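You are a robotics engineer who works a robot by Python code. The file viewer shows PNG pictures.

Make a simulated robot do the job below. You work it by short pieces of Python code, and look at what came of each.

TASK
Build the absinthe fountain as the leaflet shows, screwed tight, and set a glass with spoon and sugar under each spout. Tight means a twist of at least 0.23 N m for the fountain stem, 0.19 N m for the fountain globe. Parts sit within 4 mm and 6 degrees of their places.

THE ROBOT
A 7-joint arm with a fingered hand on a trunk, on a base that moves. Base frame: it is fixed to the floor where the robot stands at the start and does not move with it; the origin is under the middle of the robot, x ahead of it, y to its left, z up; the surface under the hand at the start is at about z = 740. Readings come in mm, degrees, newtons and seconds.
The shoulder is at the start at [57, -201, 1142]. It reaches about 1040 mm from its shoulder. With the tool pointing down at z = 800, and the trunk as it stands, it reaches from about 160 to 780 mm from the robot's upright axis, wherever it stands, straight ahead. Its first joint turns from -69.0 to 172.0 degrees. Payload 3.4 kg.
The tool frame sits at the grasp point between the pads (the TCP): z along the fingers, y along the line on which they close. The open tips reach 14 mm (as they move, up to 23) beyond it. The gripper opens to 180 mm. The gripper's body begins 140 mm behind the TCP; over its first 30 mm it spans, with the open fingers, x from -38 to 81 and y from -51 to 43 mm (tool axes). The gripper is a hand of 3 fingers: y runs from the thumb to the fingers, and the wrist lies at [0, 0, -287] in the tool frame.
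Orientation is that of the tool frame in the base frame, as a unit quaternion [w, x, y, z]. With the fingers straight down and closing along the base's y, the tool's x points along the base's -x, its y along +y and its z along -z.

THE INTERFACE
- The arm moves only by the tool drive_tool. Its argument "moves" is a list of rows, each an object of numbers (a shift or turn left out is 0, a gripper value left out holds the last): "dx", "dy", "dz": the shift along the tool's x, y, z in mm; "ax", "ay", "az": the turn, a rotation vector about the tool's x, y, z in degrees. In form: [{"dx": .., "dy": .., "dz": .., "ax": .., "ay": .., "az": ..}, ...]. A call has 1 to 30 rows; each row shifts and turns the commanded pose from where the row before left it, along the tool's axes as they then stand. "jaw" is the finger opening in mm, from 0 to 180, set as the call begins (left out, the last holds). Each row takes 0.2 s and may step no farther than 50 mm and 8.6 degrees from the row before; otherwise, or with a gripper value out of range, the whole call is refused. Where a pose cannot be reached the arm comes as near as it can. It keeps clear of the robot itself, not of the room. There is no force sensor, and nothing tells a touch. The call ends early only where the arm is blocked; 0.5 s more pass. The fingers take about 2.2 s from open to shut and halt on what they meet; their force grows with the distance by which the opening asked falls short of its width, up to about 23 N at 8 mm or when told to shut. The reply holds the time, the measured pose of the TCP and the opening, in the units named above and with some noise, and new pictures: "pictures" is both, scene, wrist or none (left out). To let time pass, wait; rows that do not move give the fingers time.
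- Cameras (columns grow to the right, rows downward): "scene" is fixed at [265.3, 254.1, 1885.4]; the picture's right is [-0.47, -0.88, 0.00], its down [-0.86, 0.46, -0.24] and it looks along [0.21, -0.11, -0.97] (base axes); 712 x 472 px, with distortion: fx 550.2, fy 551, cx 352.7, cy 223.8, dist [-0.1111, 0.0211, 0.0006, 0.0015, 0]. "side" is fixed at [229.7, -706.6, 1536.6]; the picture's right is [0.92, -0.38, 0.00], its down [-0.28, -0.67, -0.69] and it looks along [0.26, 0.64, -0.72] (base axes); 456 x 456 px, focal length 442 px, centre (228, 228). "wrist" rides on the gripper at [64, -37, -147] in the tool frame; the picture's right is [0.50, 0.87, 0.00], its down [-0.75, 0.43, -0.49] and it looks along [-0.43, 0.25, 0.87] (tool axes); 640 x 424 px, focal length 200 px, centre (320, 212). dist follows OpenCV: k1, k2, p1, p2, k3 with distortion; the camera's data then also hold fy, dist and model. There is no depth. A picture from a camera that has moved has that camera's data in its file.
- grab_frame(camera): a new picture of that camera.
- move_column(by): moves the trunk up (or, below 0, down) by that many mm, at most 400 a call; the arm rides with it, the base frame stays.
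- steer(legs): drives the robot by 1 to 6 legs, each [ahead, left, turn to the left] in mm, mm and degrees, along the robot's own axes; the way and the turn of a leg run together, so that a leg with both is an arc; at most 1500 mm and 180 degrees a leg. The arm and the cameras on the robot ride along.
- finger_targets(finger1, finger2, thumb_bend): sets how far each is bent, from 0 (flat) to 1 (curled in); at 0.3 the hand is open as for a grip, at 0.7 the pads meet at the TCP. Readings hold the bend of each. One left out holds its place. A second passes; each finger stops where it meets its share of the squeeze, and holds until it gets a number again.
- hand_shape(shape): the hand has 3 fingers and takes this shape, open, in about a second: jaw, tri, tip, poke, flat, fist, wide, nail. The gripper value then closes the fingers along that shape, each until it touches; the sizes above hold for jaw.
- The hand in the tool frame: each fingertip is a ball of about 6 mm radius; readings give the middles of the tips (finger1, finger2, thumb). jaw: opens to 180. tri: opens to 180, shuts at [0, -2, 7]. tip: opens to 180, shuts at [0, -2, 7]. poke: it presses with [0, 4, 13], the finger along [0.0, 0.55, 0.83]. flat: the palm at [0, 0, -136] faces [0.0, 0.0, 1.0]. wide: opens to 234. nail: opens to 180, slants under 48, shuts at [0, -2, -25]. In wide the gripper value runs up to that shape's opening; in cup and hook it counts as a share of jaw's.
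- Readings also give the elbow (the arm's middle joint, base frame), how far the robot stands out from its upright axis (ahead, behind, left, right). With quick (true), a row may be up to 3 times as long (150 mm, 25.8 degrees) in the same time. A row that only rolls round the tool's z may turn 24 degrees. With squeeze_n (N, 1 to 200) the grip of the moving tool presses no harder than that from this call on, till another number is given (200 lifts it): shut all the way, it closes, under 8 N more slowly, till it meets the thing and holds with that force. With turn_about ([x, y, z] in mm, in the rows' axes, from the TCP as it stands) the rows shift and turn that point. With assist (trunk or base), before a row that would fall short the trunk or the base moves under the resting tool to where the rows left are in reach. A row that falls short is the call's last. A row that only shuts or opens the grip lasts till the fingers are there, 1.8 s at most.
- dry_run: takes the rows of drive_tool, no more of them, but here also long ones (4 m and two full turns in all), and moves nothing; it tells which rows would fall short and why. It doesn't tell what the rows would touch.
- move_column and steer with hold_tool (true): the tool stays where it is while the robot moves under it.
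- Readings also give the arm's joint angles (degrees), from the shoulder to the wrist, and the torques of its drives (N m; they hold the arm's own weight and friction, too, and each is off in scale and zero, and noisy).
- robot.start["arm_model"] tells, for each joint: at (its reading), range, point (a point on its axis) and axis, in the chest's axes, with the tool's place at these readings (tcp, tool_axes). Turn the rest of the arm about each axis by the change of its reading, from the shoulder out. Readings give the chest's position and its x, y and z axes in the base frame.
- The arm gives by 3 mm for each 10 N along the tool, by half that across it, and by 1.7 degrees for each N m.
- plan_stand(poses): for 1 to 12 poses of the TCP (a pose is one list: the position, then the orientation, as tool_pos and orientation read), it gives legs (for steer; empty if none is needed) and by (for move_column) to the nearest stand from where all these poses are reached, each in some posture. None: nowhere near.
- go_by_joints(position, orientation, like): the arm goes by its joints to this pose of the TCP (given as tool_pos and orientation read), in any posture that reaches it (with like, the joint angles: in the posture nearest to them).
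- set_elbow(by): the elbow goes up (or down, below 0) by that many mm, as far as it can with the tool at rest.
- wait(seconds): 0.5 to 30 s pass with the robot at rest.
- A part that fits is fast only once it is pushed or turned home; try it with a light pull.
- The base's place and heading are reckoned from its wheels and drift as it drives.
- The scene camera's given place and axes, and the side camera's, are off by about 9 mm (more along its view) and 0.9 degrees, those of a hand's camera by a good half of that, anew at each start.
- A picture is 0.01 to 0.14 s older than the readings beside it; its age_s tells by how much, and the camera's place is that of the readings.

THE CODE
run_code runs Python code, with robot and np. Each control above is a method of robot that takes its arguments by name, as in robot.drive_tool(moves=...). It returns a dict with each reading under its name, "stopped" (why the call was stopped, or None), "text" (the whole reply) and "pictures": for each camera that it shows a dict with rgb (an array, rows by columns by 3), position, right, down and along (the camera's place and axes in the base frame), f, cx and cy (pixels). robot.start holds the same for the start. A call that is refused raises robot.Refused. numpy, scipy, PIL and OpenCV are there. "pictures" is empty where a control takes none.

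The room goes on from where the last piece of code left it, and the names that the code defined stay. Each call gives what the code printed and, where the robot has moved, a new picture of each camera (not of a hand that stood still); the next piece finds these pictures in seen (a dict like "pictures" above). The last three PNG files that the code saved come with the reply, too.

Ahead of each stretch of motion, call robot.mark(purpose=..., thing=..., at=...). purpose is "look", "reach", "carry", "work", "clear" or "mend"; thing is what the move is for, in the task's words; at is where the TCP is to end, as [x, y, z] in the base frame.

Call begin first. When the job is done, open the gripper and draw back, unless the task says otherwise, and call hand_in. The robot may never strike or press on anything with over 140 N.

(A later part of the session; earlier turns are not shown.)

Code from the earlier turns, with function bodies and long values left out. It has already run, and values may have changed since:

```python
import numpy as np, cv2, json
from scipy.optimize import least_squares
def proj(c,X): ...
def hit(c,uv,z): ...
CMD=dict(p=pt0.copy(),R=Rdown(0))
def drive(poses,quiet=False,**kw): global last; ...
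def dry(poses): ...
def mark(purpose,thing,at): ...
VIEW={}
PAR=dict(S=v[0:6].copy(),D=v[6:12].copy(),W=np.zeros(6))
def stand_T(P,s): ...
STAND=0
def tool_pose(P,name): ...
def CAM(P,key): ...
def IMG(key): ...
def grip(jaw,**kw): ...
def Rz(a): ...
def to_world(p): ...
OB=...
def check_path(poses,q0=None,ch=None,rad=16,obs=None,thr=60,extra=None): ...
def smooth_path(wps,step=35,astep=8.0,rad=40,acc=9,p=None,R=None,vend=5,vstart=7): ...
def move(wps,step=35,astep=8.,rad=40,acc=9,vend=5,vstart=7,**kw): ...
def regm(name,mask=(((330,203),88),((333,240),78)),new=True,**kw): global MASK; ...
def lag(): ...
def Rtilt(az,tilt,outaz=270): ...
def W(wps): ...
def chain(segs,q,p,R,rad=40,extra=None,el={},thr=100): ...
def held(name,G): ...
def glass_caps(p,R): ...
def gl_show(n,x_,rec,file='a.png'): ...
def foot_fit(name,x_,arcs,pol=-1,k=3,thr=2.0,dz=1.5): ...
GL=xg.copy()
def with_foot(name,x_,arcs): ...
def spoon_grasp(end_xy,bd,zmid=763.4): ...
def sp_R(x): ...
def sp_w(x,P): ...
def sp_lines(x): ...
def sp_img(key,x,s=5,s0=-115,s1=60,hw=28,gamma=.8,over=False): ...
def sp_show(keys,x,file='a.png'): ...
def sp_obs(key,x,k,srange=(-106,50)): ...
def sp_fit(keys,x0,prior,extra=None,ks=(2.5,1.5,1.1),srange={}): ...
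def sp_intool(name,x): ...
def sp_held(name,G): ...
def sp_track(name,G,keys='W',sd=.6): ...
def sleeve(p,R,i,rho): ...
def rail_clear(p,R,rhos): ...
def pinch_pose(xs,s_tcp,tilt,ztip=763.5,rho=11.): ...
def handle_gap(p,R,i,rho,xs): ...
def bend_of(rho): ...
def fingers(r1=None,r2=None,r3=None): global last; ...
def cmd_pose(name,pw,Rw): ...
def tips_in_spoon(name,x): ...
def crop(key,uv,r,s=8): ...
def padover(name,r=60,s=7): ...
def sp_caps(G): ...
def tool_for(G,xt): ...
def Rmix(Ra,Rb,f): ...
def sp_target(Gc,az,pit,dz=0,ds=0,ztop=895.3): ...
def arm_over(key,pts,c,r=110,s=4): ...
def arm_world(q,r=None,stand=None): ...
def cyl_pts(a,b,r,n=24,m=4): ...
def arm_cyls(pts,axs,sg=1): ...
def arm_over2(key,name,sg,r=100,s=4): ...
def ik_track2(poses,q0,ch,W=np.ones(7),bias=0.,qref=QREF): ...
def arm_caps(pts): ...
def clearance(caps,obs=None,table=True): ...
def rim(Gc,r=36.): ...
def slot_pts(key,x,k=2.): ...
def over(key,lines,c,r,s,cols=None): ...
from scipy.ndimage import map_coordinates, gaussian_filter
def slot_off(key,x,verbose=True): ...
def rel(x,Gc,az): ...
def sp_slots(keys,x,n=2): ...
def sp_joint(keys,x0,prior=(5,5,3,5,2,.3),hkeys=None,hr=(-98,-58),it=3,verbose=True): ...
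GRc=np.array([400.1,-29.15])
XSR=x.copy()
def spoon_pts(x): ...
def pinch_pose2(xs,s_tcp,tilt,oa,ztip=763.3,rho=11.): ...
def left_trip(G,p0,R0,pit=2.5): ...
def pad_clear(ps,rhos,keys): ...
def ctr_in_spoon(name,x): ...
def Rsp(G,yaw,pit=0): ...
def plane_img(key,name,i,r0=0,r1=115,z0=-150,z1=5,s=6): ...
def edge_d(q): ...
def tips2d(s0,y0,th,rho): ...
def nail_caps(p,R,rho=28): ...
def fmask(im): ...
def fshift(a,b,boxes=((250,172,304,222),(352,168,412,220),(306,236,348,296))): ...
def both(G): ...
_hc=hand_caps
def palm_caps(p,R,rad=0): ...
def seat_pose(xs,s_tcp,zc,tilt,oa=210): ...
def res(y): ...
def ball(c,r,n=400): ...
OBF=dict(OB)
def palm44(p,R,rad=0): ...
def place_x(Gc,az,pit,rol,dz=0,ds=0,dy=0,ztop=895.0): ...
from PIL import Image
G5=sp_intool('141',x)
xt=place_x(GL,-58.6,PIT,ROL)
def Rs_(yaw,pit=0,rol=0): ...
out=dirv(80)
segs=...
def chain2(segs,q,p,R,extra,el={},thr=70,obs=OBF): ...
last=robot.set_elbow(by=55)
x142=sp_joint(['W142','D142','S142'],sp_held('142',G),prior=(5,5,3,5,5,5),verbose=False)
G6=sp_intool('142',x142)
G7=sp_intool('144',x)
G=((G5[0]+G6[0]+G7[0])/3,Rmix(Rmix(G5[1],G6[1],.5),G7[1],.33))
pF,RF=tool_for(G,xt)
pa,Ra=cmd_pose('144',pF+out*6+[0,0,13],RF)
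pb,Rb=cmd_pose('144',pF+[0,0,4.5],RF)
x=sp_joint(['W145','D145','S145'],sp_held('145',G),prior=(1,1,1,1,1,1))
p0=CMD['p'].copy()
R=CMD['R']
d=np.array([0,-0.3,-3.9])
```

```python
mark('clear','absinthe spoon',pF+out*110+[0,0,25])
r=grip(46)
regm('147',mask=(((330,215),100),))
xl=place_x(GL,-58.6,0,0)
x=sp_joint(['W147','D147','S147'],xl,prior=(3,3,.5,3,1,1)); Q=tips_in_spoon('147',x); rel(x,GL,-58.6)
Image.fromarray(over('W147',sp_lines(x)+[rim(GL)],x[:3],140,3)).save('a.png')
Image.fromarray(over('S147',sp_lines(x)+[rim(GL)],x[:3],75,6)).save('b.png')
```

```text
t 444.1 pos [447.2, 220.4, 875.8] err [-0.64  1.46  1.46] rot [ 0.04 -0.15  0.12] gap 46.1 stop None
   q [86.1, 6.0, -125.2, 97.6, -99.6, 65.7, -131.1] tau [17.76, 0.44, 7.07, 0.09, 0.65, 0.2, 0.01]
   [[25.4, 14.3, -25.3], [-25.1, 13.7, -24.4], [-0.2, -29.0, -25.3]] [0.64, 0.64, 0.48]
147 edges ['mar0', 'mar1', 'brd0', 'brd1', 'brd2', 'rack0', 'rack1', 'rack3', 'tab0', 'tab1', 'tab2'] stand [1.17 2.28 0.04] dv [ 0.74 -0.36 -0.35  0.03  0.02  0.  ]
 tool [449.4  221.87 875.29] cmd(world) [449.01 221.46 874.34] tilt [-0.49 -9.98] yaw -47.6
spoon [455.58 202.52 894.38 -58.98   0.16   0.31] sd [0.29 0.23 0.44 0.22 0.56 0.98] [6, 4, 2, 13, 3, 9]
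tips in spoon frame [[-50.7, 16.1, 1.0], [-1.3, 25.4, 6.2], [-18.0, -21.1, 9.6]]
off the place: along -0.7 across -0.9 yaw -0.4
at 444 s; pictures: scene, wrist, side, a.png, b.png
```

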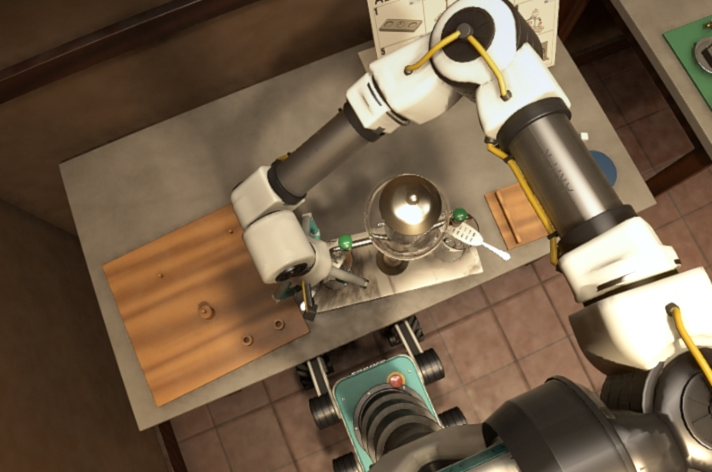

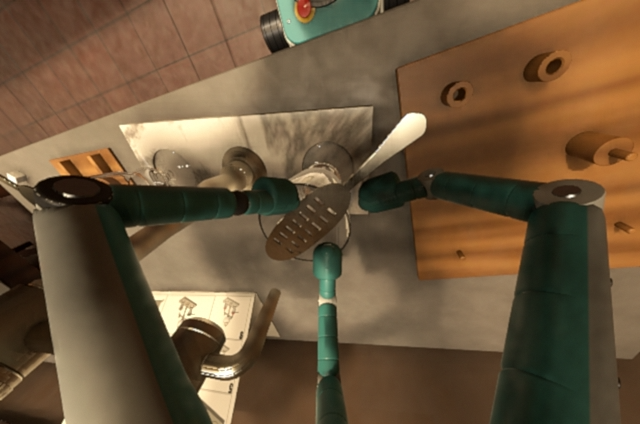

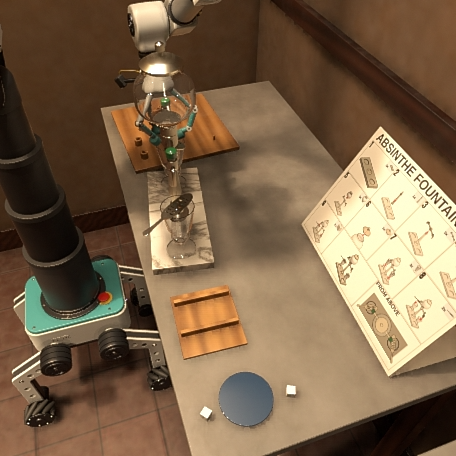

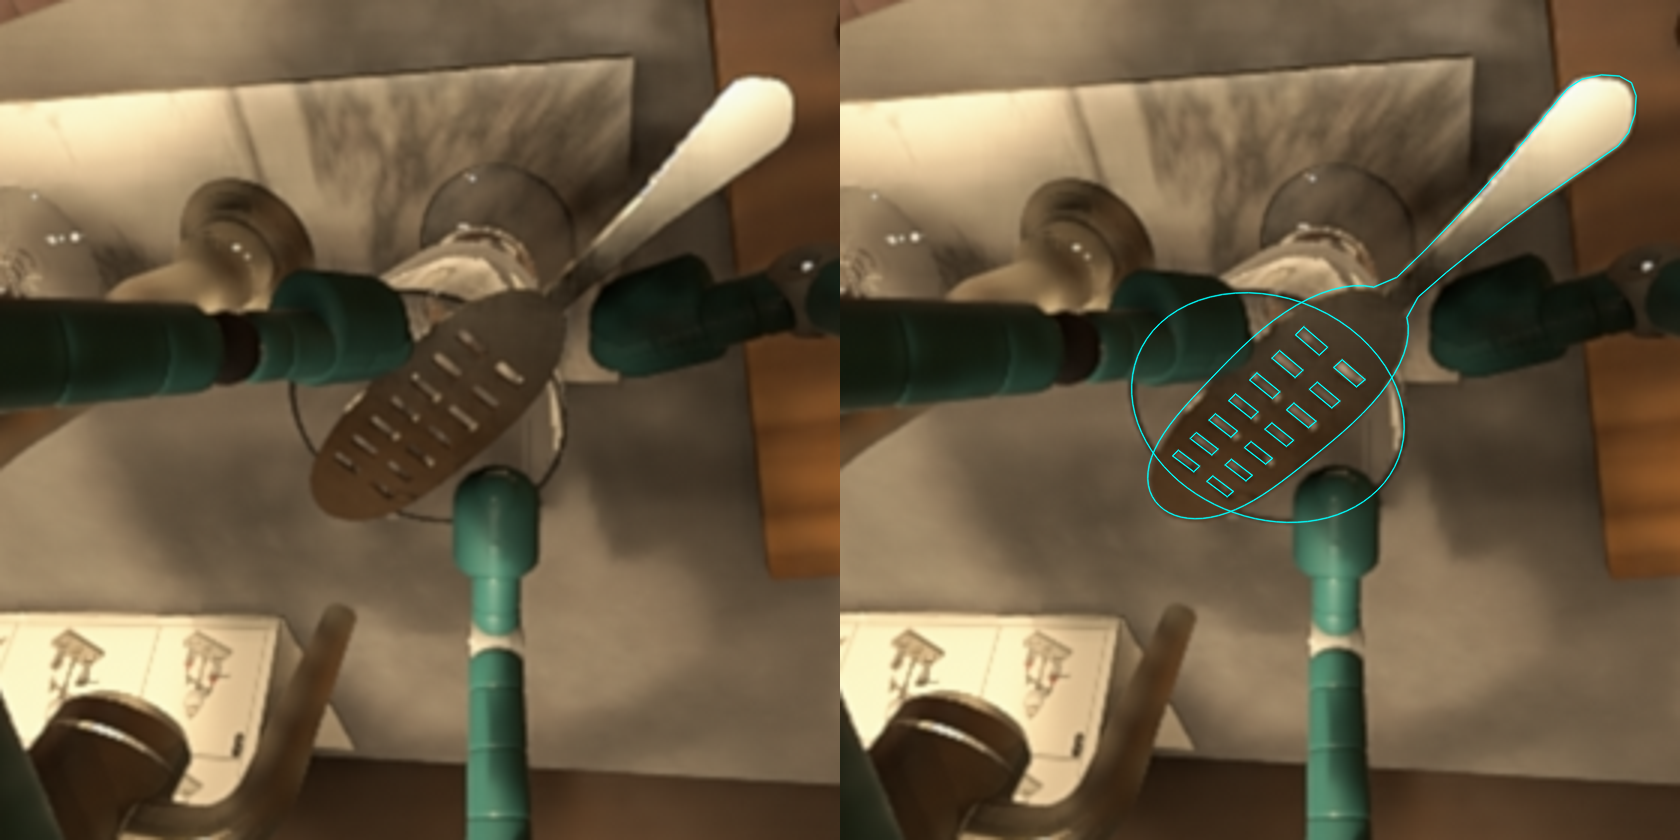

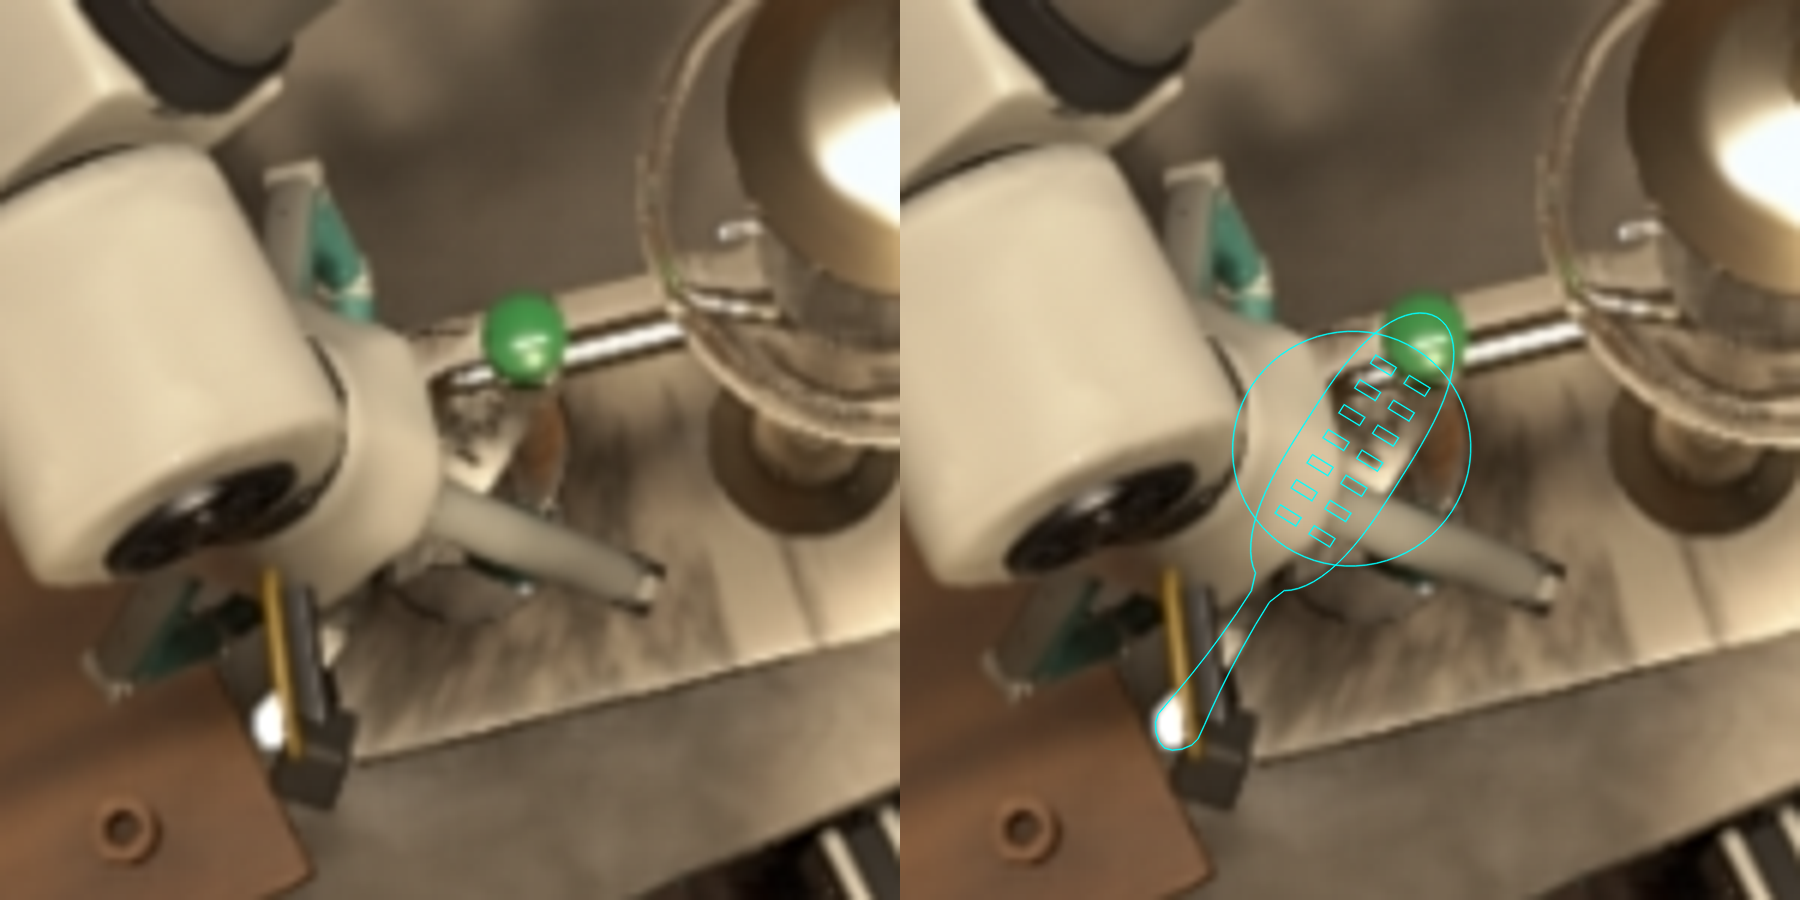

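```python
XSL=x.copy()
print(PAR['sug1'],PAR['sug2'])
for nm in ('sug1','sug2'):
    c=np.r_[PAR[nm][:2],750]; L=[]
    for n in VIEW:
        try:
            if 'v'+n not in PAR: continue
            C=CAM(PAR,'W'+n); uv=proj(C,c[None])[0]; d=np.linalg.norm(c-C['t'])
            if 25<uv[0]<615 and 25<uv[1]<400 and d<420 and (c-C['t'])@C['R'][:,2]>0: L.append((round(d),n,np.round(uv).tolist()))
        except Exception as e: pass
    print(nm,sorted(L))
print(CAM(PAR,'W136').keys())
```

```text
[ 475.21 -429.33  755.8 ] [ 317.49 -407.93  756.25]
sug1 [(237, '92', [392.0, 29.0]), (249, '85', [472.0, 117.0]), (249, '86', [471.0, 116.0]), (310, '84', [459.0, 105.0]), (367, '75', [269.0, 261.0]), (367, '76', [269.0, 261.0]), (387, '77', [268.0, 248.0]), (409, '74', [265.0, 236.0])]
sug2 [(231, '111', [453.0, 133.0]), (231, '112', [453.0, 133.0]), (231, '113', [453.0, 133.0]), (232, '110', [453.0, 133.0]), (233, '109', [452.0, 133.0]), (237, '114', [446.0, 131.0]), (238, '115', [445.0, 132.0]), (238, '116', [445.0, 132.0]), (245, '93', [465.0, 196.0]), (245, '94', [467.0, 197.0]), (245, '95', [467.0, 197.0]), (249, '108', [433.0, 132.0]), (252, '117', [430.0, 133.0]), (252, '118', [430.0, 132.0]), (263, '100', [467.0, 187.0]), (263, '96', [467.0, 187.0]), (263, '97', [467.0, 187.0]), (263, '98', [467.0, 187.0]), (263, '99', [467.0, 187.0]), (264, '133', [461.0, 177.0]), (264, '134', [461.0, 177.0]), (264, '135', [461.0, 177.0]), (276, '92', [438.0, 184.0]), (277, '101', [449.0, 184.0]), (283, '131', [438.0, 174.0]), (283, '132', [438.0, 174.0]), (410, '75', [166.0, 287.0]), (410, '76', [166.0, 287.0])]
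dict_keys(['R', 't', 'fx', 'fy', 'cx', 'cy', 'dist'])
at 444 s; pictures: none, as the robot has not moved
```

```python
def cube_lines(x):
    a,h=x[4]/2,x[5]; R=Rz(x[3]); P=lambda i,j,k: np.array(x[:3])+R@[i*a,j*a,k*h]
    sq=[(-1,-1),(1,-1),(1,1),(-1,1),(-1,-1)]
    return [np.array([P(i,j,1) for i,j in sq]),np.array([P(i,j,0) for i,j in sq])]+[np.array([P(i,j,0),P(i,j,1)]) for i,j in sq[:4]]
rows=[]
for nm,ks in (('sug1',['W92','W85','W84','S142','D142']),('sug2',['W111','W93','W135','S142','D142'])):
    c=np.r_[PAR[nm][:2],749]
    rows.append(np.hstack([crop(k,proj(CAM(PAR,k),c[None])[0],18,10) for k in ks]))
Image.fromarray(np.vstack(rows)).save('a.png')
```

```text
at 444 s; pictures: a.png
```

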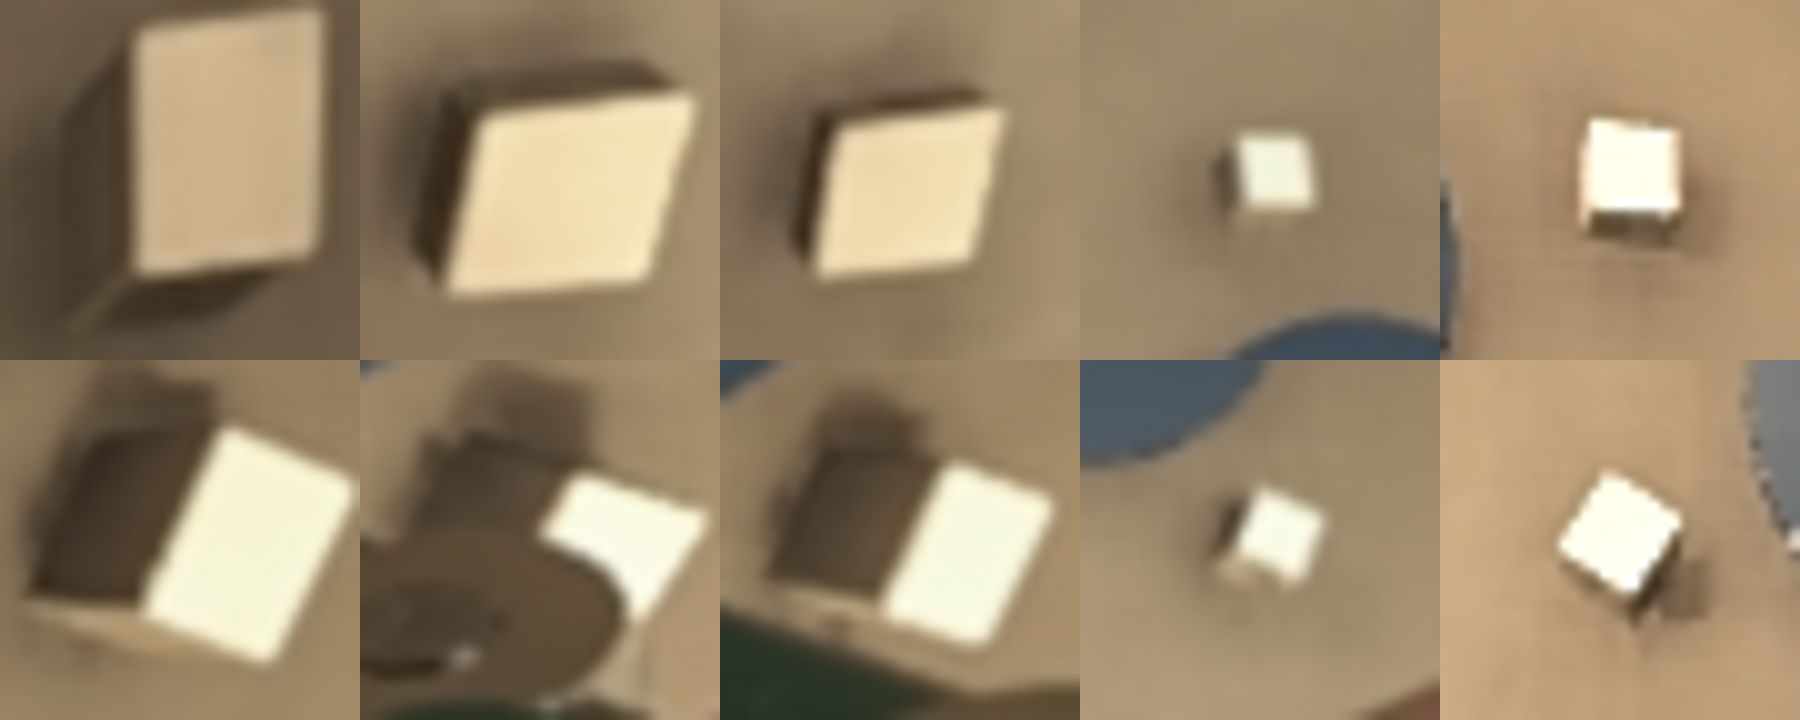

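```python
def lum(key):
    return np.asarray(IMG(key)['f32']).astype(float).mean(2)
def edge_obs(key,P0,P1,n=7,rng=2.0,thr=6,sign=0,G_=None,fr=(.2,.8)):
    C=CAM(PAR,key); g=lum(key) if G_ is None else G_; out=[]
    for f in np.linspace(fr[0],fr[1],n):
        uv=proj(C,np.array([P0+f*(P1-P0),P0+(f+.01)*(P1-P0)])); t=uv[1]-uv[0]; t/=np.linalg.norm(t); nn=np.array([t[1],-t[0]])
        s=np.arange(-rng-1,rng+1.01,.1); q=uv[0]+np.outer(s,nn)
        v=map_coordinates(g,[q[:,1]-.5,q[:,0]-.5],order=3,mode='nearest'); d=(v[10:]-v[:-10]); sc=s[5:-5]
        d=np.abs(d) if sign==0 else d*sign
        i=np.argmax(d)
        if 2<i<len(d)-3 and d[i]>thr:
            w=np.maximum(d-d[i]*.6,0)*(np.abs(sc-sc[i])<1.2); out.append((f,uv[0]+nn*(w@sc/w.sum()),nn))
    return out
def cube_fit(keys,x0,free=(0,1,3,4,5),prior=(3,3,1,10,2,2),it=4,rng=2.,verbose=True,skip={}):
    x=np.array(x0,float); x0=x.copy(); free=list(free); Gs={k:lum(k) for k in keys}; Cs={k:CAM(PAR,k) for k in keys}
    for i in range(it):
        T=cube_lines(x)[0]; O=[(k,e,f,uv,nn) for k in keys for e in range(4) if e not in skip.get(k,()) for f,uv,nn in edge_obs(k,T[e],T[e+1],5,rng if i<it-1 else 1.3,G_=Gs[k])]
        def res(z):
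            y=x.copy(); y[free]=z; T=cube_lines(y)[0]
            return np.r_[[(proj(Cs[k],(T[e]+f*(T[e+1]-T[e]))[None])[0]-uv)@nn/.3 for k,e,f,uv,nn in O],((y-x0)/np.array(prior))[free]]
        s=least_squares(res,x[free],loss='soft_l1'); x[free]=s.x
    if verbose: print('cube',np.round(x,2),'sd',np.round(np.sqrt(np.diag(np.linalg.pinv(s.jac.T@s.jac))),2),'n',len(O),'rms %.2f'%np.sqrt(np.mean(s.fun**2)))
    return x
# first guess of the headings from corners in the side picture
for nm,k,pts in (('sug1','W85',[(480,120),(695,95),(648,280),(448,295)]),('sug2','W111',[(228,425),(360,485),(270,665),(142,610)])):
    uv0=np.array(list(map(int,proj(CAM(PAR,k),np.r_[PAR[nm][:2],749][None])[0])))-18
    pts=np.array(pts,float)%360 if nm=='sug1' else np.array(pts,float)-[0,360]
    P=np.array([hit(CAM(PAR,k),uv0+p/10,756) for p in pts]); d=np.roll(P,-1,0)-P
    print(nm,P.mean(0),np.linalg.norm(d,axis=1),np.degrees(np.arctan2(d[:,1],d[:,0]))%90)
```

```text
sug1 [ 475.3  -429.58  756.  ] [15.74 15.53 15.53 15.24] [61.68 62.72 60.6  63.56]
sug2 [ 317.43 -408.03  756.  ] [15.83 15.78 15.62 15.61] [34.52 34.58 33.88 35.36]
at 444 s; pictures: none, as the robot has not moved
```

```python
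C1=cube_fit(['W92','W85','W84','W86','W75','D142','S142','D119'],[475.3,-429.6,740.3,62,15.6,15.7])
C2=cube_fit(['W111','W135','W131','W108','W92','W117','D142','S142','D119'],[317.4,-408,740.3,34.5,15.6,15.7])
rows=[]
for c,ks in ((C1,['W92','W85','D142']),(C2,['W111','W135','D142'])):
    rows.append(np.hstack([over(k,cube_lines(c),c[:3]+[0,0,8],18,8) for k in ks]))
Image.fromarray(np.vstack(rows)).save('a.png')
```

```text
cube [ 475.35 -429.77  740.3    61.12   15.9    15.88] sd [0.04 0.05 0.53 0.07 0.1 ] n 160 rms 1.07
cube [ 317.49 -407.91  740.3    35.39   16.18   15.68] sd [0.06 0.07 0.53 0.06 0.09] n 180 rms 0.51
at 444 s; pictures: a.png
```

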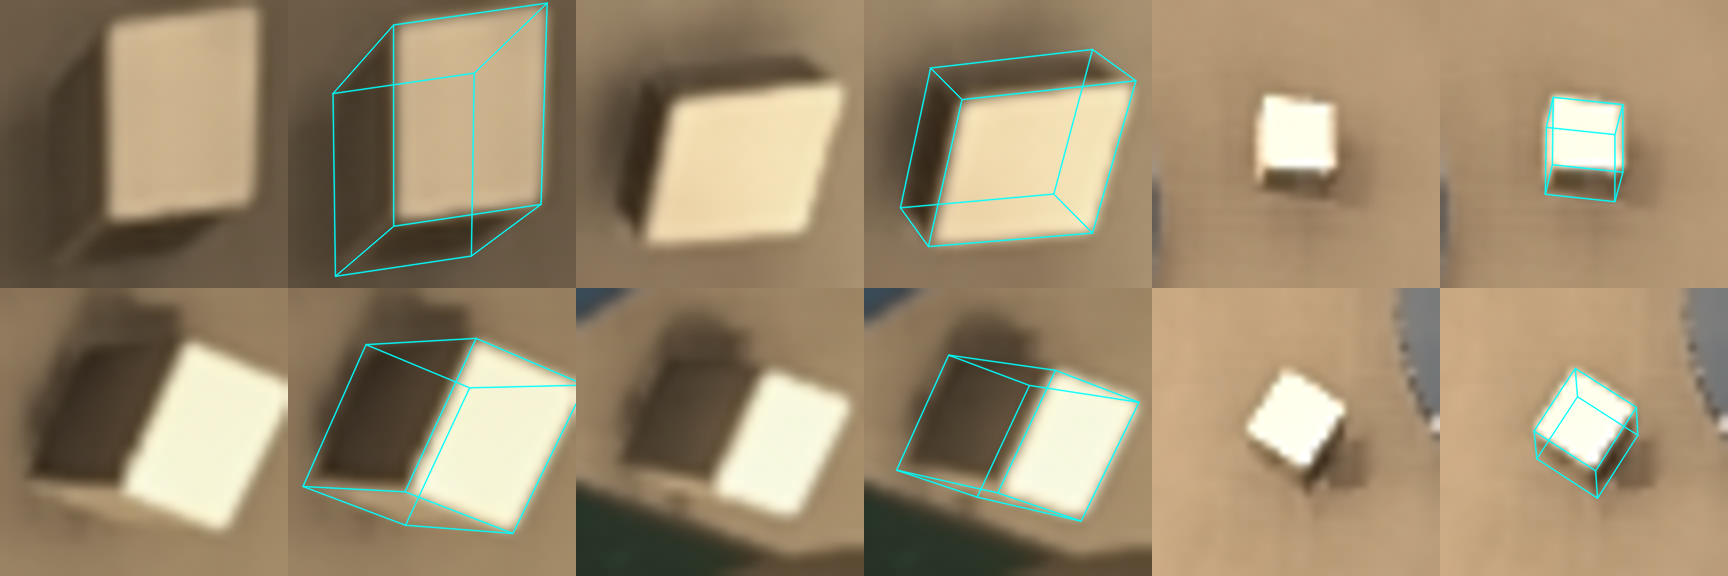

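```python
OB['spL']=OBF['spL']=spoon_pts(XSL)
p0,R0=tool_pose(PAR,'147'); pc0=to_world(CMD['p'])
Rw0=stand_T(PAR,STAND)[0]@CMD['R']
ret=[(pc0+[0,0,15],Rw0),(pc0+out*45+[0,0,27],Rw0),(np.array([490,335,915.]),Rtilt(70,5,45))]
ps=smooth_path(W(ret),step=26,rad=10,acc=5,vstart=4)
tr=check_path(ps,extra=lambda p,R:nail_caps(p,R,29),obs=OBF,thr=100)
print(np.round([to_world(p) for p,R in ps]))
```

```text
n 10 max ik err 0.0 end q [  85.   -1. -117.   84.  -92.   68. -123.] elbow [ 490.   38. 1362.] min elbow z 1362
{'stem': (73, 'fing', 0), 'arm': (22, 'C:hand', 0), 'globe': (67, 'C:hand', 0), 'taps': (13, 'C:hand', 0), 'gL': (3, 'pad', 0), 'spL': (4, 'tip', 0)}
[[449. 221. 878.]
 [449. 223. 886.]
 [451. 234. 893.]
 [454. 251. 897.]
 [460. 272. 903.]
 [470. 293. 907.]
 [478. 310. 910.]
 [484. 322. 913.]
 [488. 331. 914.]
 [490. 335. 915.]]
at 444 s; pictures: none, as the robot has not moved
```

```python
r=drive(ps); print(last['elbow'])
regm('148',mask=(((330,215),100),))
x=sp_joint(['W147','W148','D148','S148'],XSL,prior=(3,3,.5,3,1,1)); rel(x,GL,-58.6)
x=sp_joint(['W148','D148','S148'],XSL,prior=(3,3,.5,3,1,1)); rel(x,GL,-58.6)
Image.fromarray(over('W148',sp_lines(x)+[rim(GL)],x[:3],100,4)).save('a.png')
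Image.fromarray(over('S148',sp_lines(x)+[rim(GL)],x[:3],60,7)).save('b.png')
```

```text
t 446.7 pos [488.7, 332.9, 915.5] err [-0.2   0.46  0.5 ] rot [0.09 0.01 0.04] gap 46.4 stop None
   q [84.9, -1.9, -116.4, 84.1, -91.8, 68.4, -122.4] tau [18.17, 0.1, 7.22, -0.55, 0.73, 0.08, -0.02]
[489.7, 39.4, 1363.7]
148 edges ['mar0', 'mar2', 'brd0', 'brd1', 'brd2', 'brd3', 'tab0', 'tab1', 'tab2', 'tab3'] stand [1.18 2.28 0.04] dv [ 0.7  -0.57 -0.18  0.02  0.05  0.07]
 tool [491.31 334.85 915.15] cmd(world) [490.02 334.99 915.  ] tilt [-1.69 -4.63] yaw -64.9
spoon [456.28 202.34 894.08 -58.51  -0.57   0.66] sd [0.18 0.15 0.28 0.12 0.23 0.96] [6, 6, 2, 16, 13, 14, 10, 14]
off the place: along -0.2 across -0.4 yaw 0.1
spoon [456.65 202.6  894.42 -58.33  -0.66   0.38] sd [0.2  0.19 0.33 0.21 0.34 0.95] [6, 2, 16, 14, 12, 14]
off the place: along -0.2 across 0.0 yaw 0.3
at 447 s; pictures: scene, wrist, side, a.png, b.png
```

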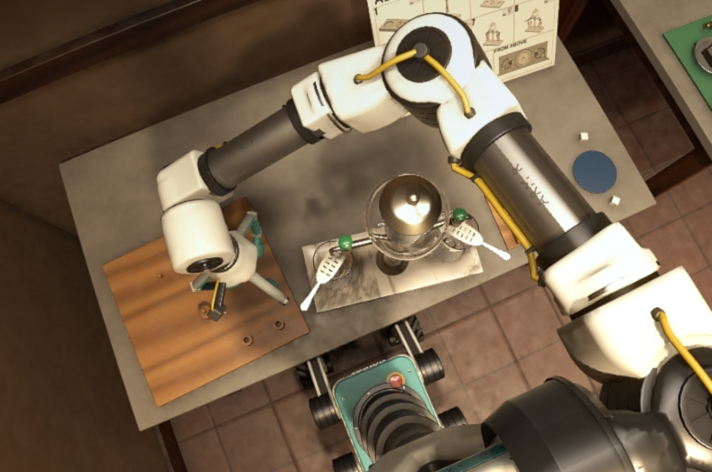

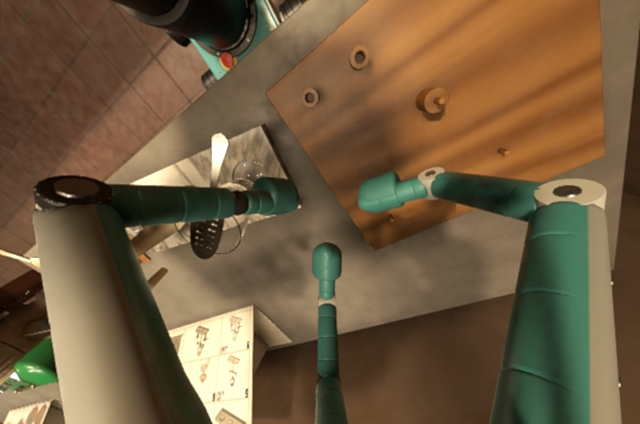

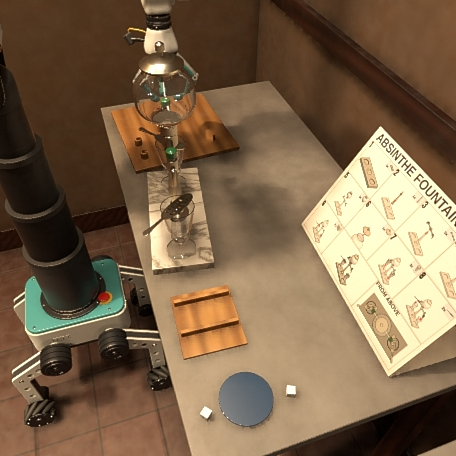

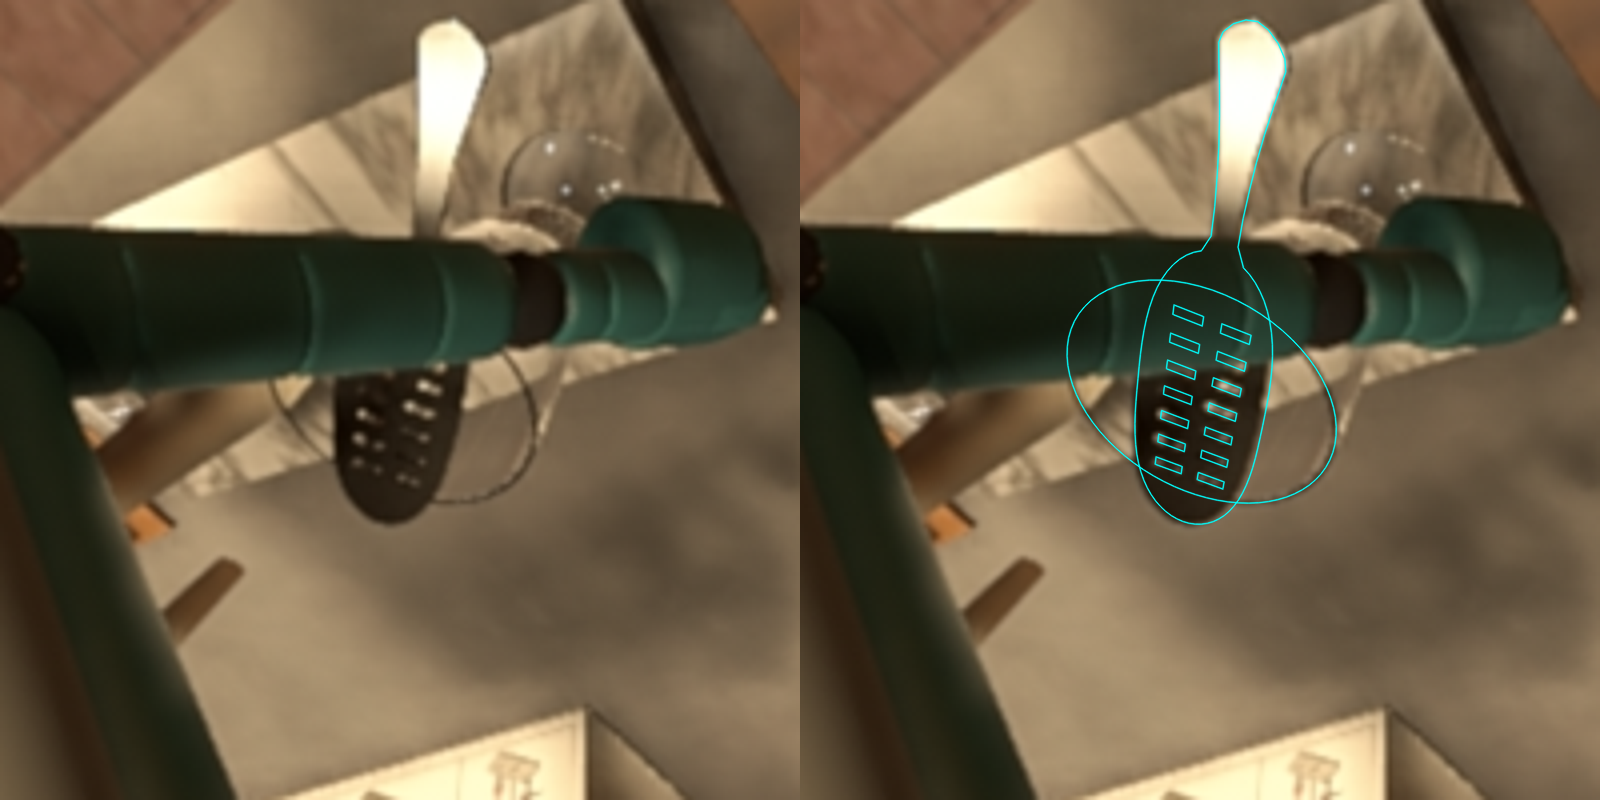

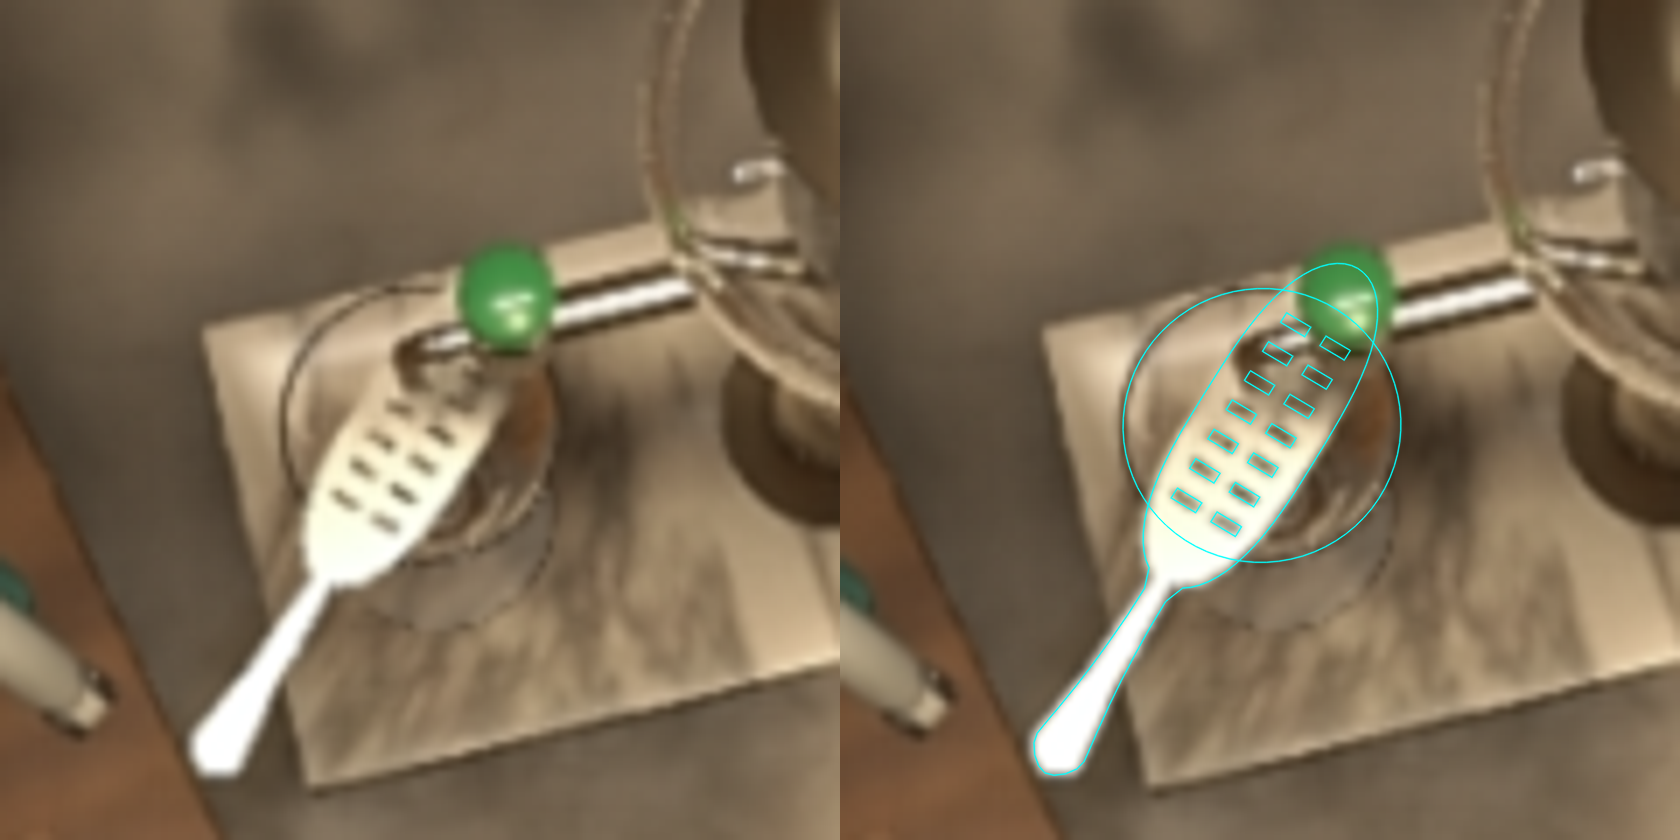

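```python
XSL=np.array([456.45,202.45,894.6,-58.45,0,0]); OB['spL']=OBF['spL']=spoon_pts(XSL); print(XSR)
def jawcaps(p,R,rad=16): return _hc(p,R,rad)[:-3]+palm44(p,R)
def Rc(phi,lean=5): return Rtilt(phi-45,lean,45)
def tool_cube(c,R,h=10.2,y=-2.2):
    """TCP so that the tips' centre is h over the cube's bottom centre c"""
    return np.array(c[:3])+[0,0,h]-R@[0,y,7]
for nm,c,phi in (('R',np.r_[GRc[:2],895],301.4),('L',np.r_[GL[:2],895],121.4)):
    for lean in (0,3,5,7):
        R=Rc(phi,lean); p=tool_cube(c,R)
        for dz,rho in ((0,16),(0,22),(16,22)):
            cl=clearance(jawcaps(p+[0,0,dz],R,rho),OBF); print(nm,lean,dz,rho,{k:(round(v[0]),v[1]) for k,v in cl.items() if v[0]<35})
# coaster
C=CAM(PAR,'W135'); P=np.array([hit(C,np.array(u)/2,744) for u in [(880,88),(958,190),(845,333),(775,235),(820,108),(930,110),(930,275)]])
s=least_squares(lambda z:np.linalg.norm(P[:,:2]-z[:2],axis=1)-z[2],[400,-410,45]); print('coaster',s.x,np.linalg.norm(C1[:2]-s.x[:2]),np.linalg.norm(C2[:2]-s.x[:2])); COA=s.x
```

```text
[400.08 -28.46 894.98  32.31  -0.16   0.01]
R 0 0 16 {'arm': (22, 'fing'), 'globe': (15, 'C:hand'), 'taps': (15, 'fing'), 'gR': (16, 'pad'), 'spR': (4, 'tip')}
R 0 0 22 {'arm': (22, 'fing'), 'globe': (15, 'C:hand'), 'taps': (15, 'fing'), 'gR': (12, 'tip'), 'spR': (4, 'tip')}
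R 0 16 22 {'arm': (21, 'fing'), 'globe': (15, 'C:hand'), 'taps': (20, 'fing'), 'gR': (25, 'tip'), 'spR': (20, 'tip')}
R 3 0 16 {'arm': (21, 'fing'), 'globe': (24, 'C:hand'), 'taps': (14, 'fing'), 'gR': (15, 'pad'), 'spR': (3, 'tip')}
R 3 0 22 {'arm': (21, 'fing'), 'globe': (24, 'C:hand'), 'taps': (14, 'fing'), 'gR': (12, 'tip'), 'spR': (3, 'tip')}
R 3 16 22 {'arm': (20, 'fing'), 'globe': (23, 'C:hand'), 'taps': (19, 'fing'), 'gR': (24, 'tip'), 'spR': (19, 'tip')}
R 5 0 16 {'arm': (20, 'fing'), 'globe': (30, 'C:hand'), 'taps': (14, 'fing'), 'gR': (14, 'pad'), 'spR': (3, 'tip')}
R 5 0 22 {'arm': (20, 'fing'), 'globe': (30, 'C:hand'), 'taps': (14, 'fing'), 'gR': (11, 'tip'), 'spR': (2, 'tip')}
R 5 16 22 {'arm': (19, 'fing'), 'globe': (29, 'C:hand'), 'taps': (19, 'fing'), 'gR': (24, 'tip'), 'spR': (18, 'tip')}
R 7 0 16 {'arm': (20, 'fing'), 'taps': (14, 'fing'), 'gR': (13, 'pad'), 'spR': (2, 'tip')}
R 7 0 22 {'arm': (20, 'fing'), 'taps': (14, 'fing'), 'gR': (10, 'pad'), 'spR': (2, 'tip')}
R 7 16 22 {'arm': (18, 'fing'), 'globe': (35, 'C:hand'), 'taps': (19, 'fing'), 'gR': (23, 'tip'), 'spR': (17, 'tip')}
L 0 0 16 {'arm': (20, 'fing'), 'globe': (15, 'C:hand'), 'taps': (14, 'fing'), 'gL': (16, 'pad'), 'spL': (5, 'tip')}
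L 0 0 22 {'arm': (20, 'fing'), 'globe': (15, 'C:hand'), 'taps': (14, 'fing'), 'gL': (12, 'tip'), 'spL': (4, 'tip')}
L 0 16 22 {'arm': (19, 'fing'), 'globe': (15, 'C:hand'), 'taps': (20, 'fing'), 'gL': (25, 'tip'), 'spL': (20, 'tip')}
L 3 0 16 {'arm': (19, 'fing'), 'globe': (25, 'C:hand'), 'taps': (13, 'fing'), 'gL': (14, 'pad'), 'spL': (5, 'tip')}
L 3 0 22 {'arm': (19, 'fing'), 'globe': (25, 'C:hand'), 'taps': (13, 'fing'), 'gL': (11, 'tip'), 'spL': (3, 'tip')}
L 3 16 22 {'arm': (18, 'fing'), 'globe': (24, 'C:hand'), 'taps': (19, 'fing'), 'gL': (24, 'tip'), 'spL': (19, 'tip')}
L 5 0 16 {'arm': (19, 'fing'), 'globe': (31, 'C:hand'), 'taps': (13, 'fing'), 'gL': (13, 'pad'), 'spL': (5, 'tip')}
L 5 0 22 {'arm': (19, 'fing'), 'globe': (31, 'C:hand'), 'taps': (13, 'fing'), 'gL': (11, 'tip'), 'spL': (3, 'tip')}
L 5 16 22 {'arm': (18, 'fing'), 'globe': (29, 'C:hand'), 'taps': (18, 'fing'), 'gL': (23, 'tip'), 'spL': (18, 'tip')}
L 7 0 16 {'arm': (18, 'fing'), 'taps': (14, 'fing'), 'gL': (12, 'pad'), 'spL': (4, 'tip')}
L 7 0 22 {'arm': (19, 'fing'), 'taps': (14, 'fing'), 'gL': (10, 'tip'), 'spL': (2, 'tip')}
L 7 16 22 {'arm': (17, 'fing'), 'taps': (18, 'fing'), 'gL': (22, 'tip'), 'spL': (18, 'tip')}
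coaster [ 394.72 -411.42   50.66] 82.69376070571285 77.31188754678197
at 447 s; pictures: none, as the robot has not moved
```

```python
LEAN=4
def Rc(phi,lean=LEAN): return Rtilt(phi-45,lean,45)
hand_caps=palm44
Rg=Rc(305); pg=tool_cube(C2,Rg); print(pg)
back=[((585,290,915),Rc(448)),((640,185,915),Rc(422)),((650,55,915),Rc(396)),((625,-70,910),Rc(370)),((540,-215,895),Rc(342)),((420,-335,850),Rc(318))]
ps=smooth_path(W(back),step=45,rad=60,acc=10)
tr=check_path(ps,extra=lambda p,R:nail_caps(p,R,29),obs=OBF,thr=120)
hand_caps=jawcaps
ps2=smooth_path(W([(pg+[20,15,55],Rg),(pg+[0,0,22],Rg)]),step=22,rad=30,acc=5,vend=4,p=ps[-1][0],R=ps[-1][1])
tr2=check_path(ps2,q0=tr[-1][0],rad=96,obs=OBF,thr=120)
ps3=smooth_path(W([(pg,Rg)]),step=10,p=ps2[-1][0],R=ps2[-1][1]); tr3=check_path(ps3,q0=tr2[-1][0],rad=22,obs=OBF,thr=120)
dry(ps)
```

```text
[ 315.6  -409.65  757.37]
n 26 max ik err 0.0 end q [  82.   80. -128.   79.  -75.   46.  -61.] elbow [ 158. -349. 1380.] min elbow z 1357
{'arm': (81, 'fing', 5), 'leaf': (99, 'fing', 14), 'globe': (101, 'fore0', 0), 'taps': (94, 'fing', 7), 'gL': (82, 'pad', 2), 'rack': (103, 'pad', 25), 'spL': (66, 'pad', 0)}
n 11 max ik err 0.0 end q [  69.   83. -135.   71.  -50.   31.  -77.] elbow [ 131. -350. 1365.] min elbow z 1365
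{'rack': (37, 'pad', 9), 'table': (19, 'tip', 10)}
n 4 max ik err 0.0 end q [  65.   80. -135.   68.  -43.   28.  -82.] elbow [ 146. -347. 1351.] min elbow z 1351
{'rack': (74, 'fing', 3), 'table': (2, 'tip', 3)}
every row is in reach
fingertips at the last pose, as now bent (base frame): [[427.0, -366.0, 873.0], [389.0, -332.0, 876.0], [438.0, -318.0, 877.0]]
at 447 s; pictures: scene, wrist, side
```

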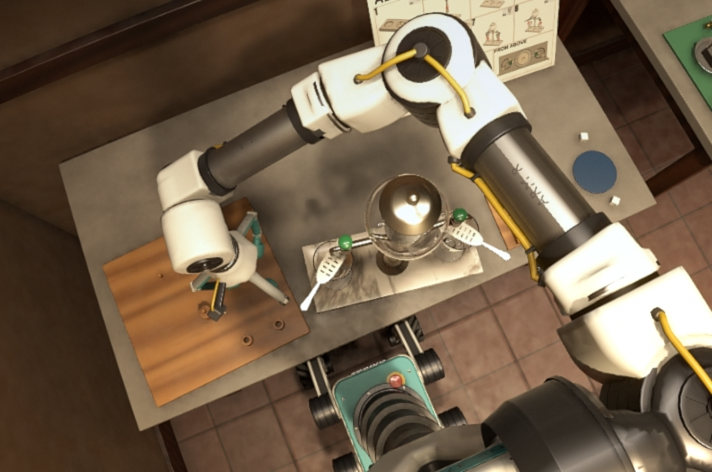

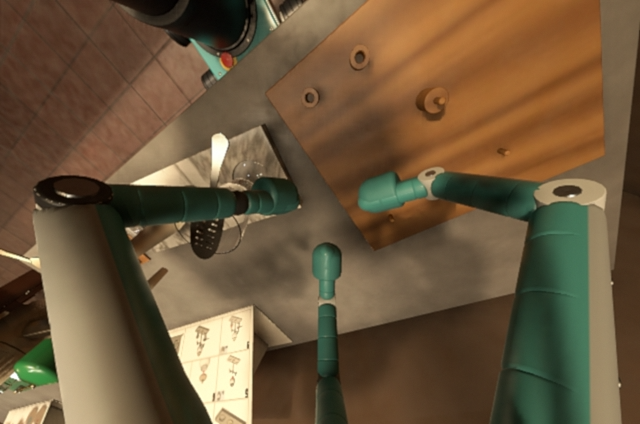

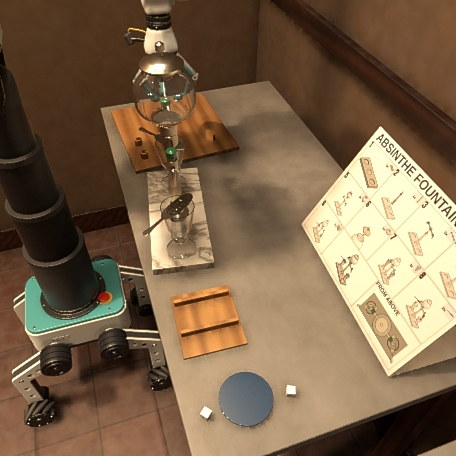

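```python
mark('reach','sugar cube',pg)
r=drive(ps); print(last['elbow'])
if not r['stopped']:
    last=robot.hand_shape(shape='jaw'); print(last['fingertips'],last['finger_gap'],last['stopped'])
    tr2=check_path(ps2,rad=96,obs=OBF,thr=120)
    r=drive(ps2,jaw=32,squeeze_n=200); print(last['fingertips'],last['elbow'])
    regm('149')
    c=cube_fit(['W149'],C2,free=(0,1,3))
    Image.fromarray(over('W149',cube_lines(c),c[:3]+[0,0,8],70,6)).save('a.png')
```

```text
t 452.8 pos [418.1, -338.5, 849.5] err [-0.32 -1.   -0.5 ] rot [ 0.11 -0.07  0.16] gap 46.4 stop None
   q [80.0, 82.2, -123.1, 82.0, -79.4, 47.8, -58.4] tau [8.31, 3.77, 5.86, -1.53, 0.61, 0.17, 0.01]
[147.6, -351.3, 1375.3]
[[80.4, 46.3, 8.2], [-80.0, 46.2, 7.9], [0.1, -95.5, 8.4]] 177.4 None
n 11 max ik err 0.0 end q [  68.   84. -132.   72.  -56.   32.  -73.] elbow [ 120. -357. 1360.] min elbow z 1360
{'rack': (37, 'pad', 9), 'table': (19, 'tip', 10)}
t 456.5 pos [314.3, -411.6, 778.5] err [ 0.34  0.47 -0.87] rot [ 0.2  -0.28 -0.3 ] gap 30.6 stop None
   q [65.1, 85.2, -127.3, 73.3, -57.8, 32.3, -71.3] tau [5.1, 10.86, 3.9, -1.86, 0.22, 0.03, 0.13]
[[19.0, 11.3, 6.8], [-19.4, 10.9, 6.9], [-0.2, -22.0, 7.2]] [117.2, -351.2, 1364.8]
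149 edges ['mar0', 'mar1', 'rack0', 'rack1', 'rack2', 'tab0', 'tab1'] stand [1.18 2.26 0.04] dv [-0.21 -1.    1.33 -0.07 -0.05 -0.  ]
 tool [ 315.29 -410.46  780.05] cmd(world) [ 315.6  -409.66  779.37] tilt [1.06 3.96] yaw 124.8
cube [ 316.67 -408.65  740.3    35.65   16.18   15.68] sd [0.1  0.1  1.24] n 20 rms 0.50
at 456 s; pictures: scene, wrist, side, a.png
```

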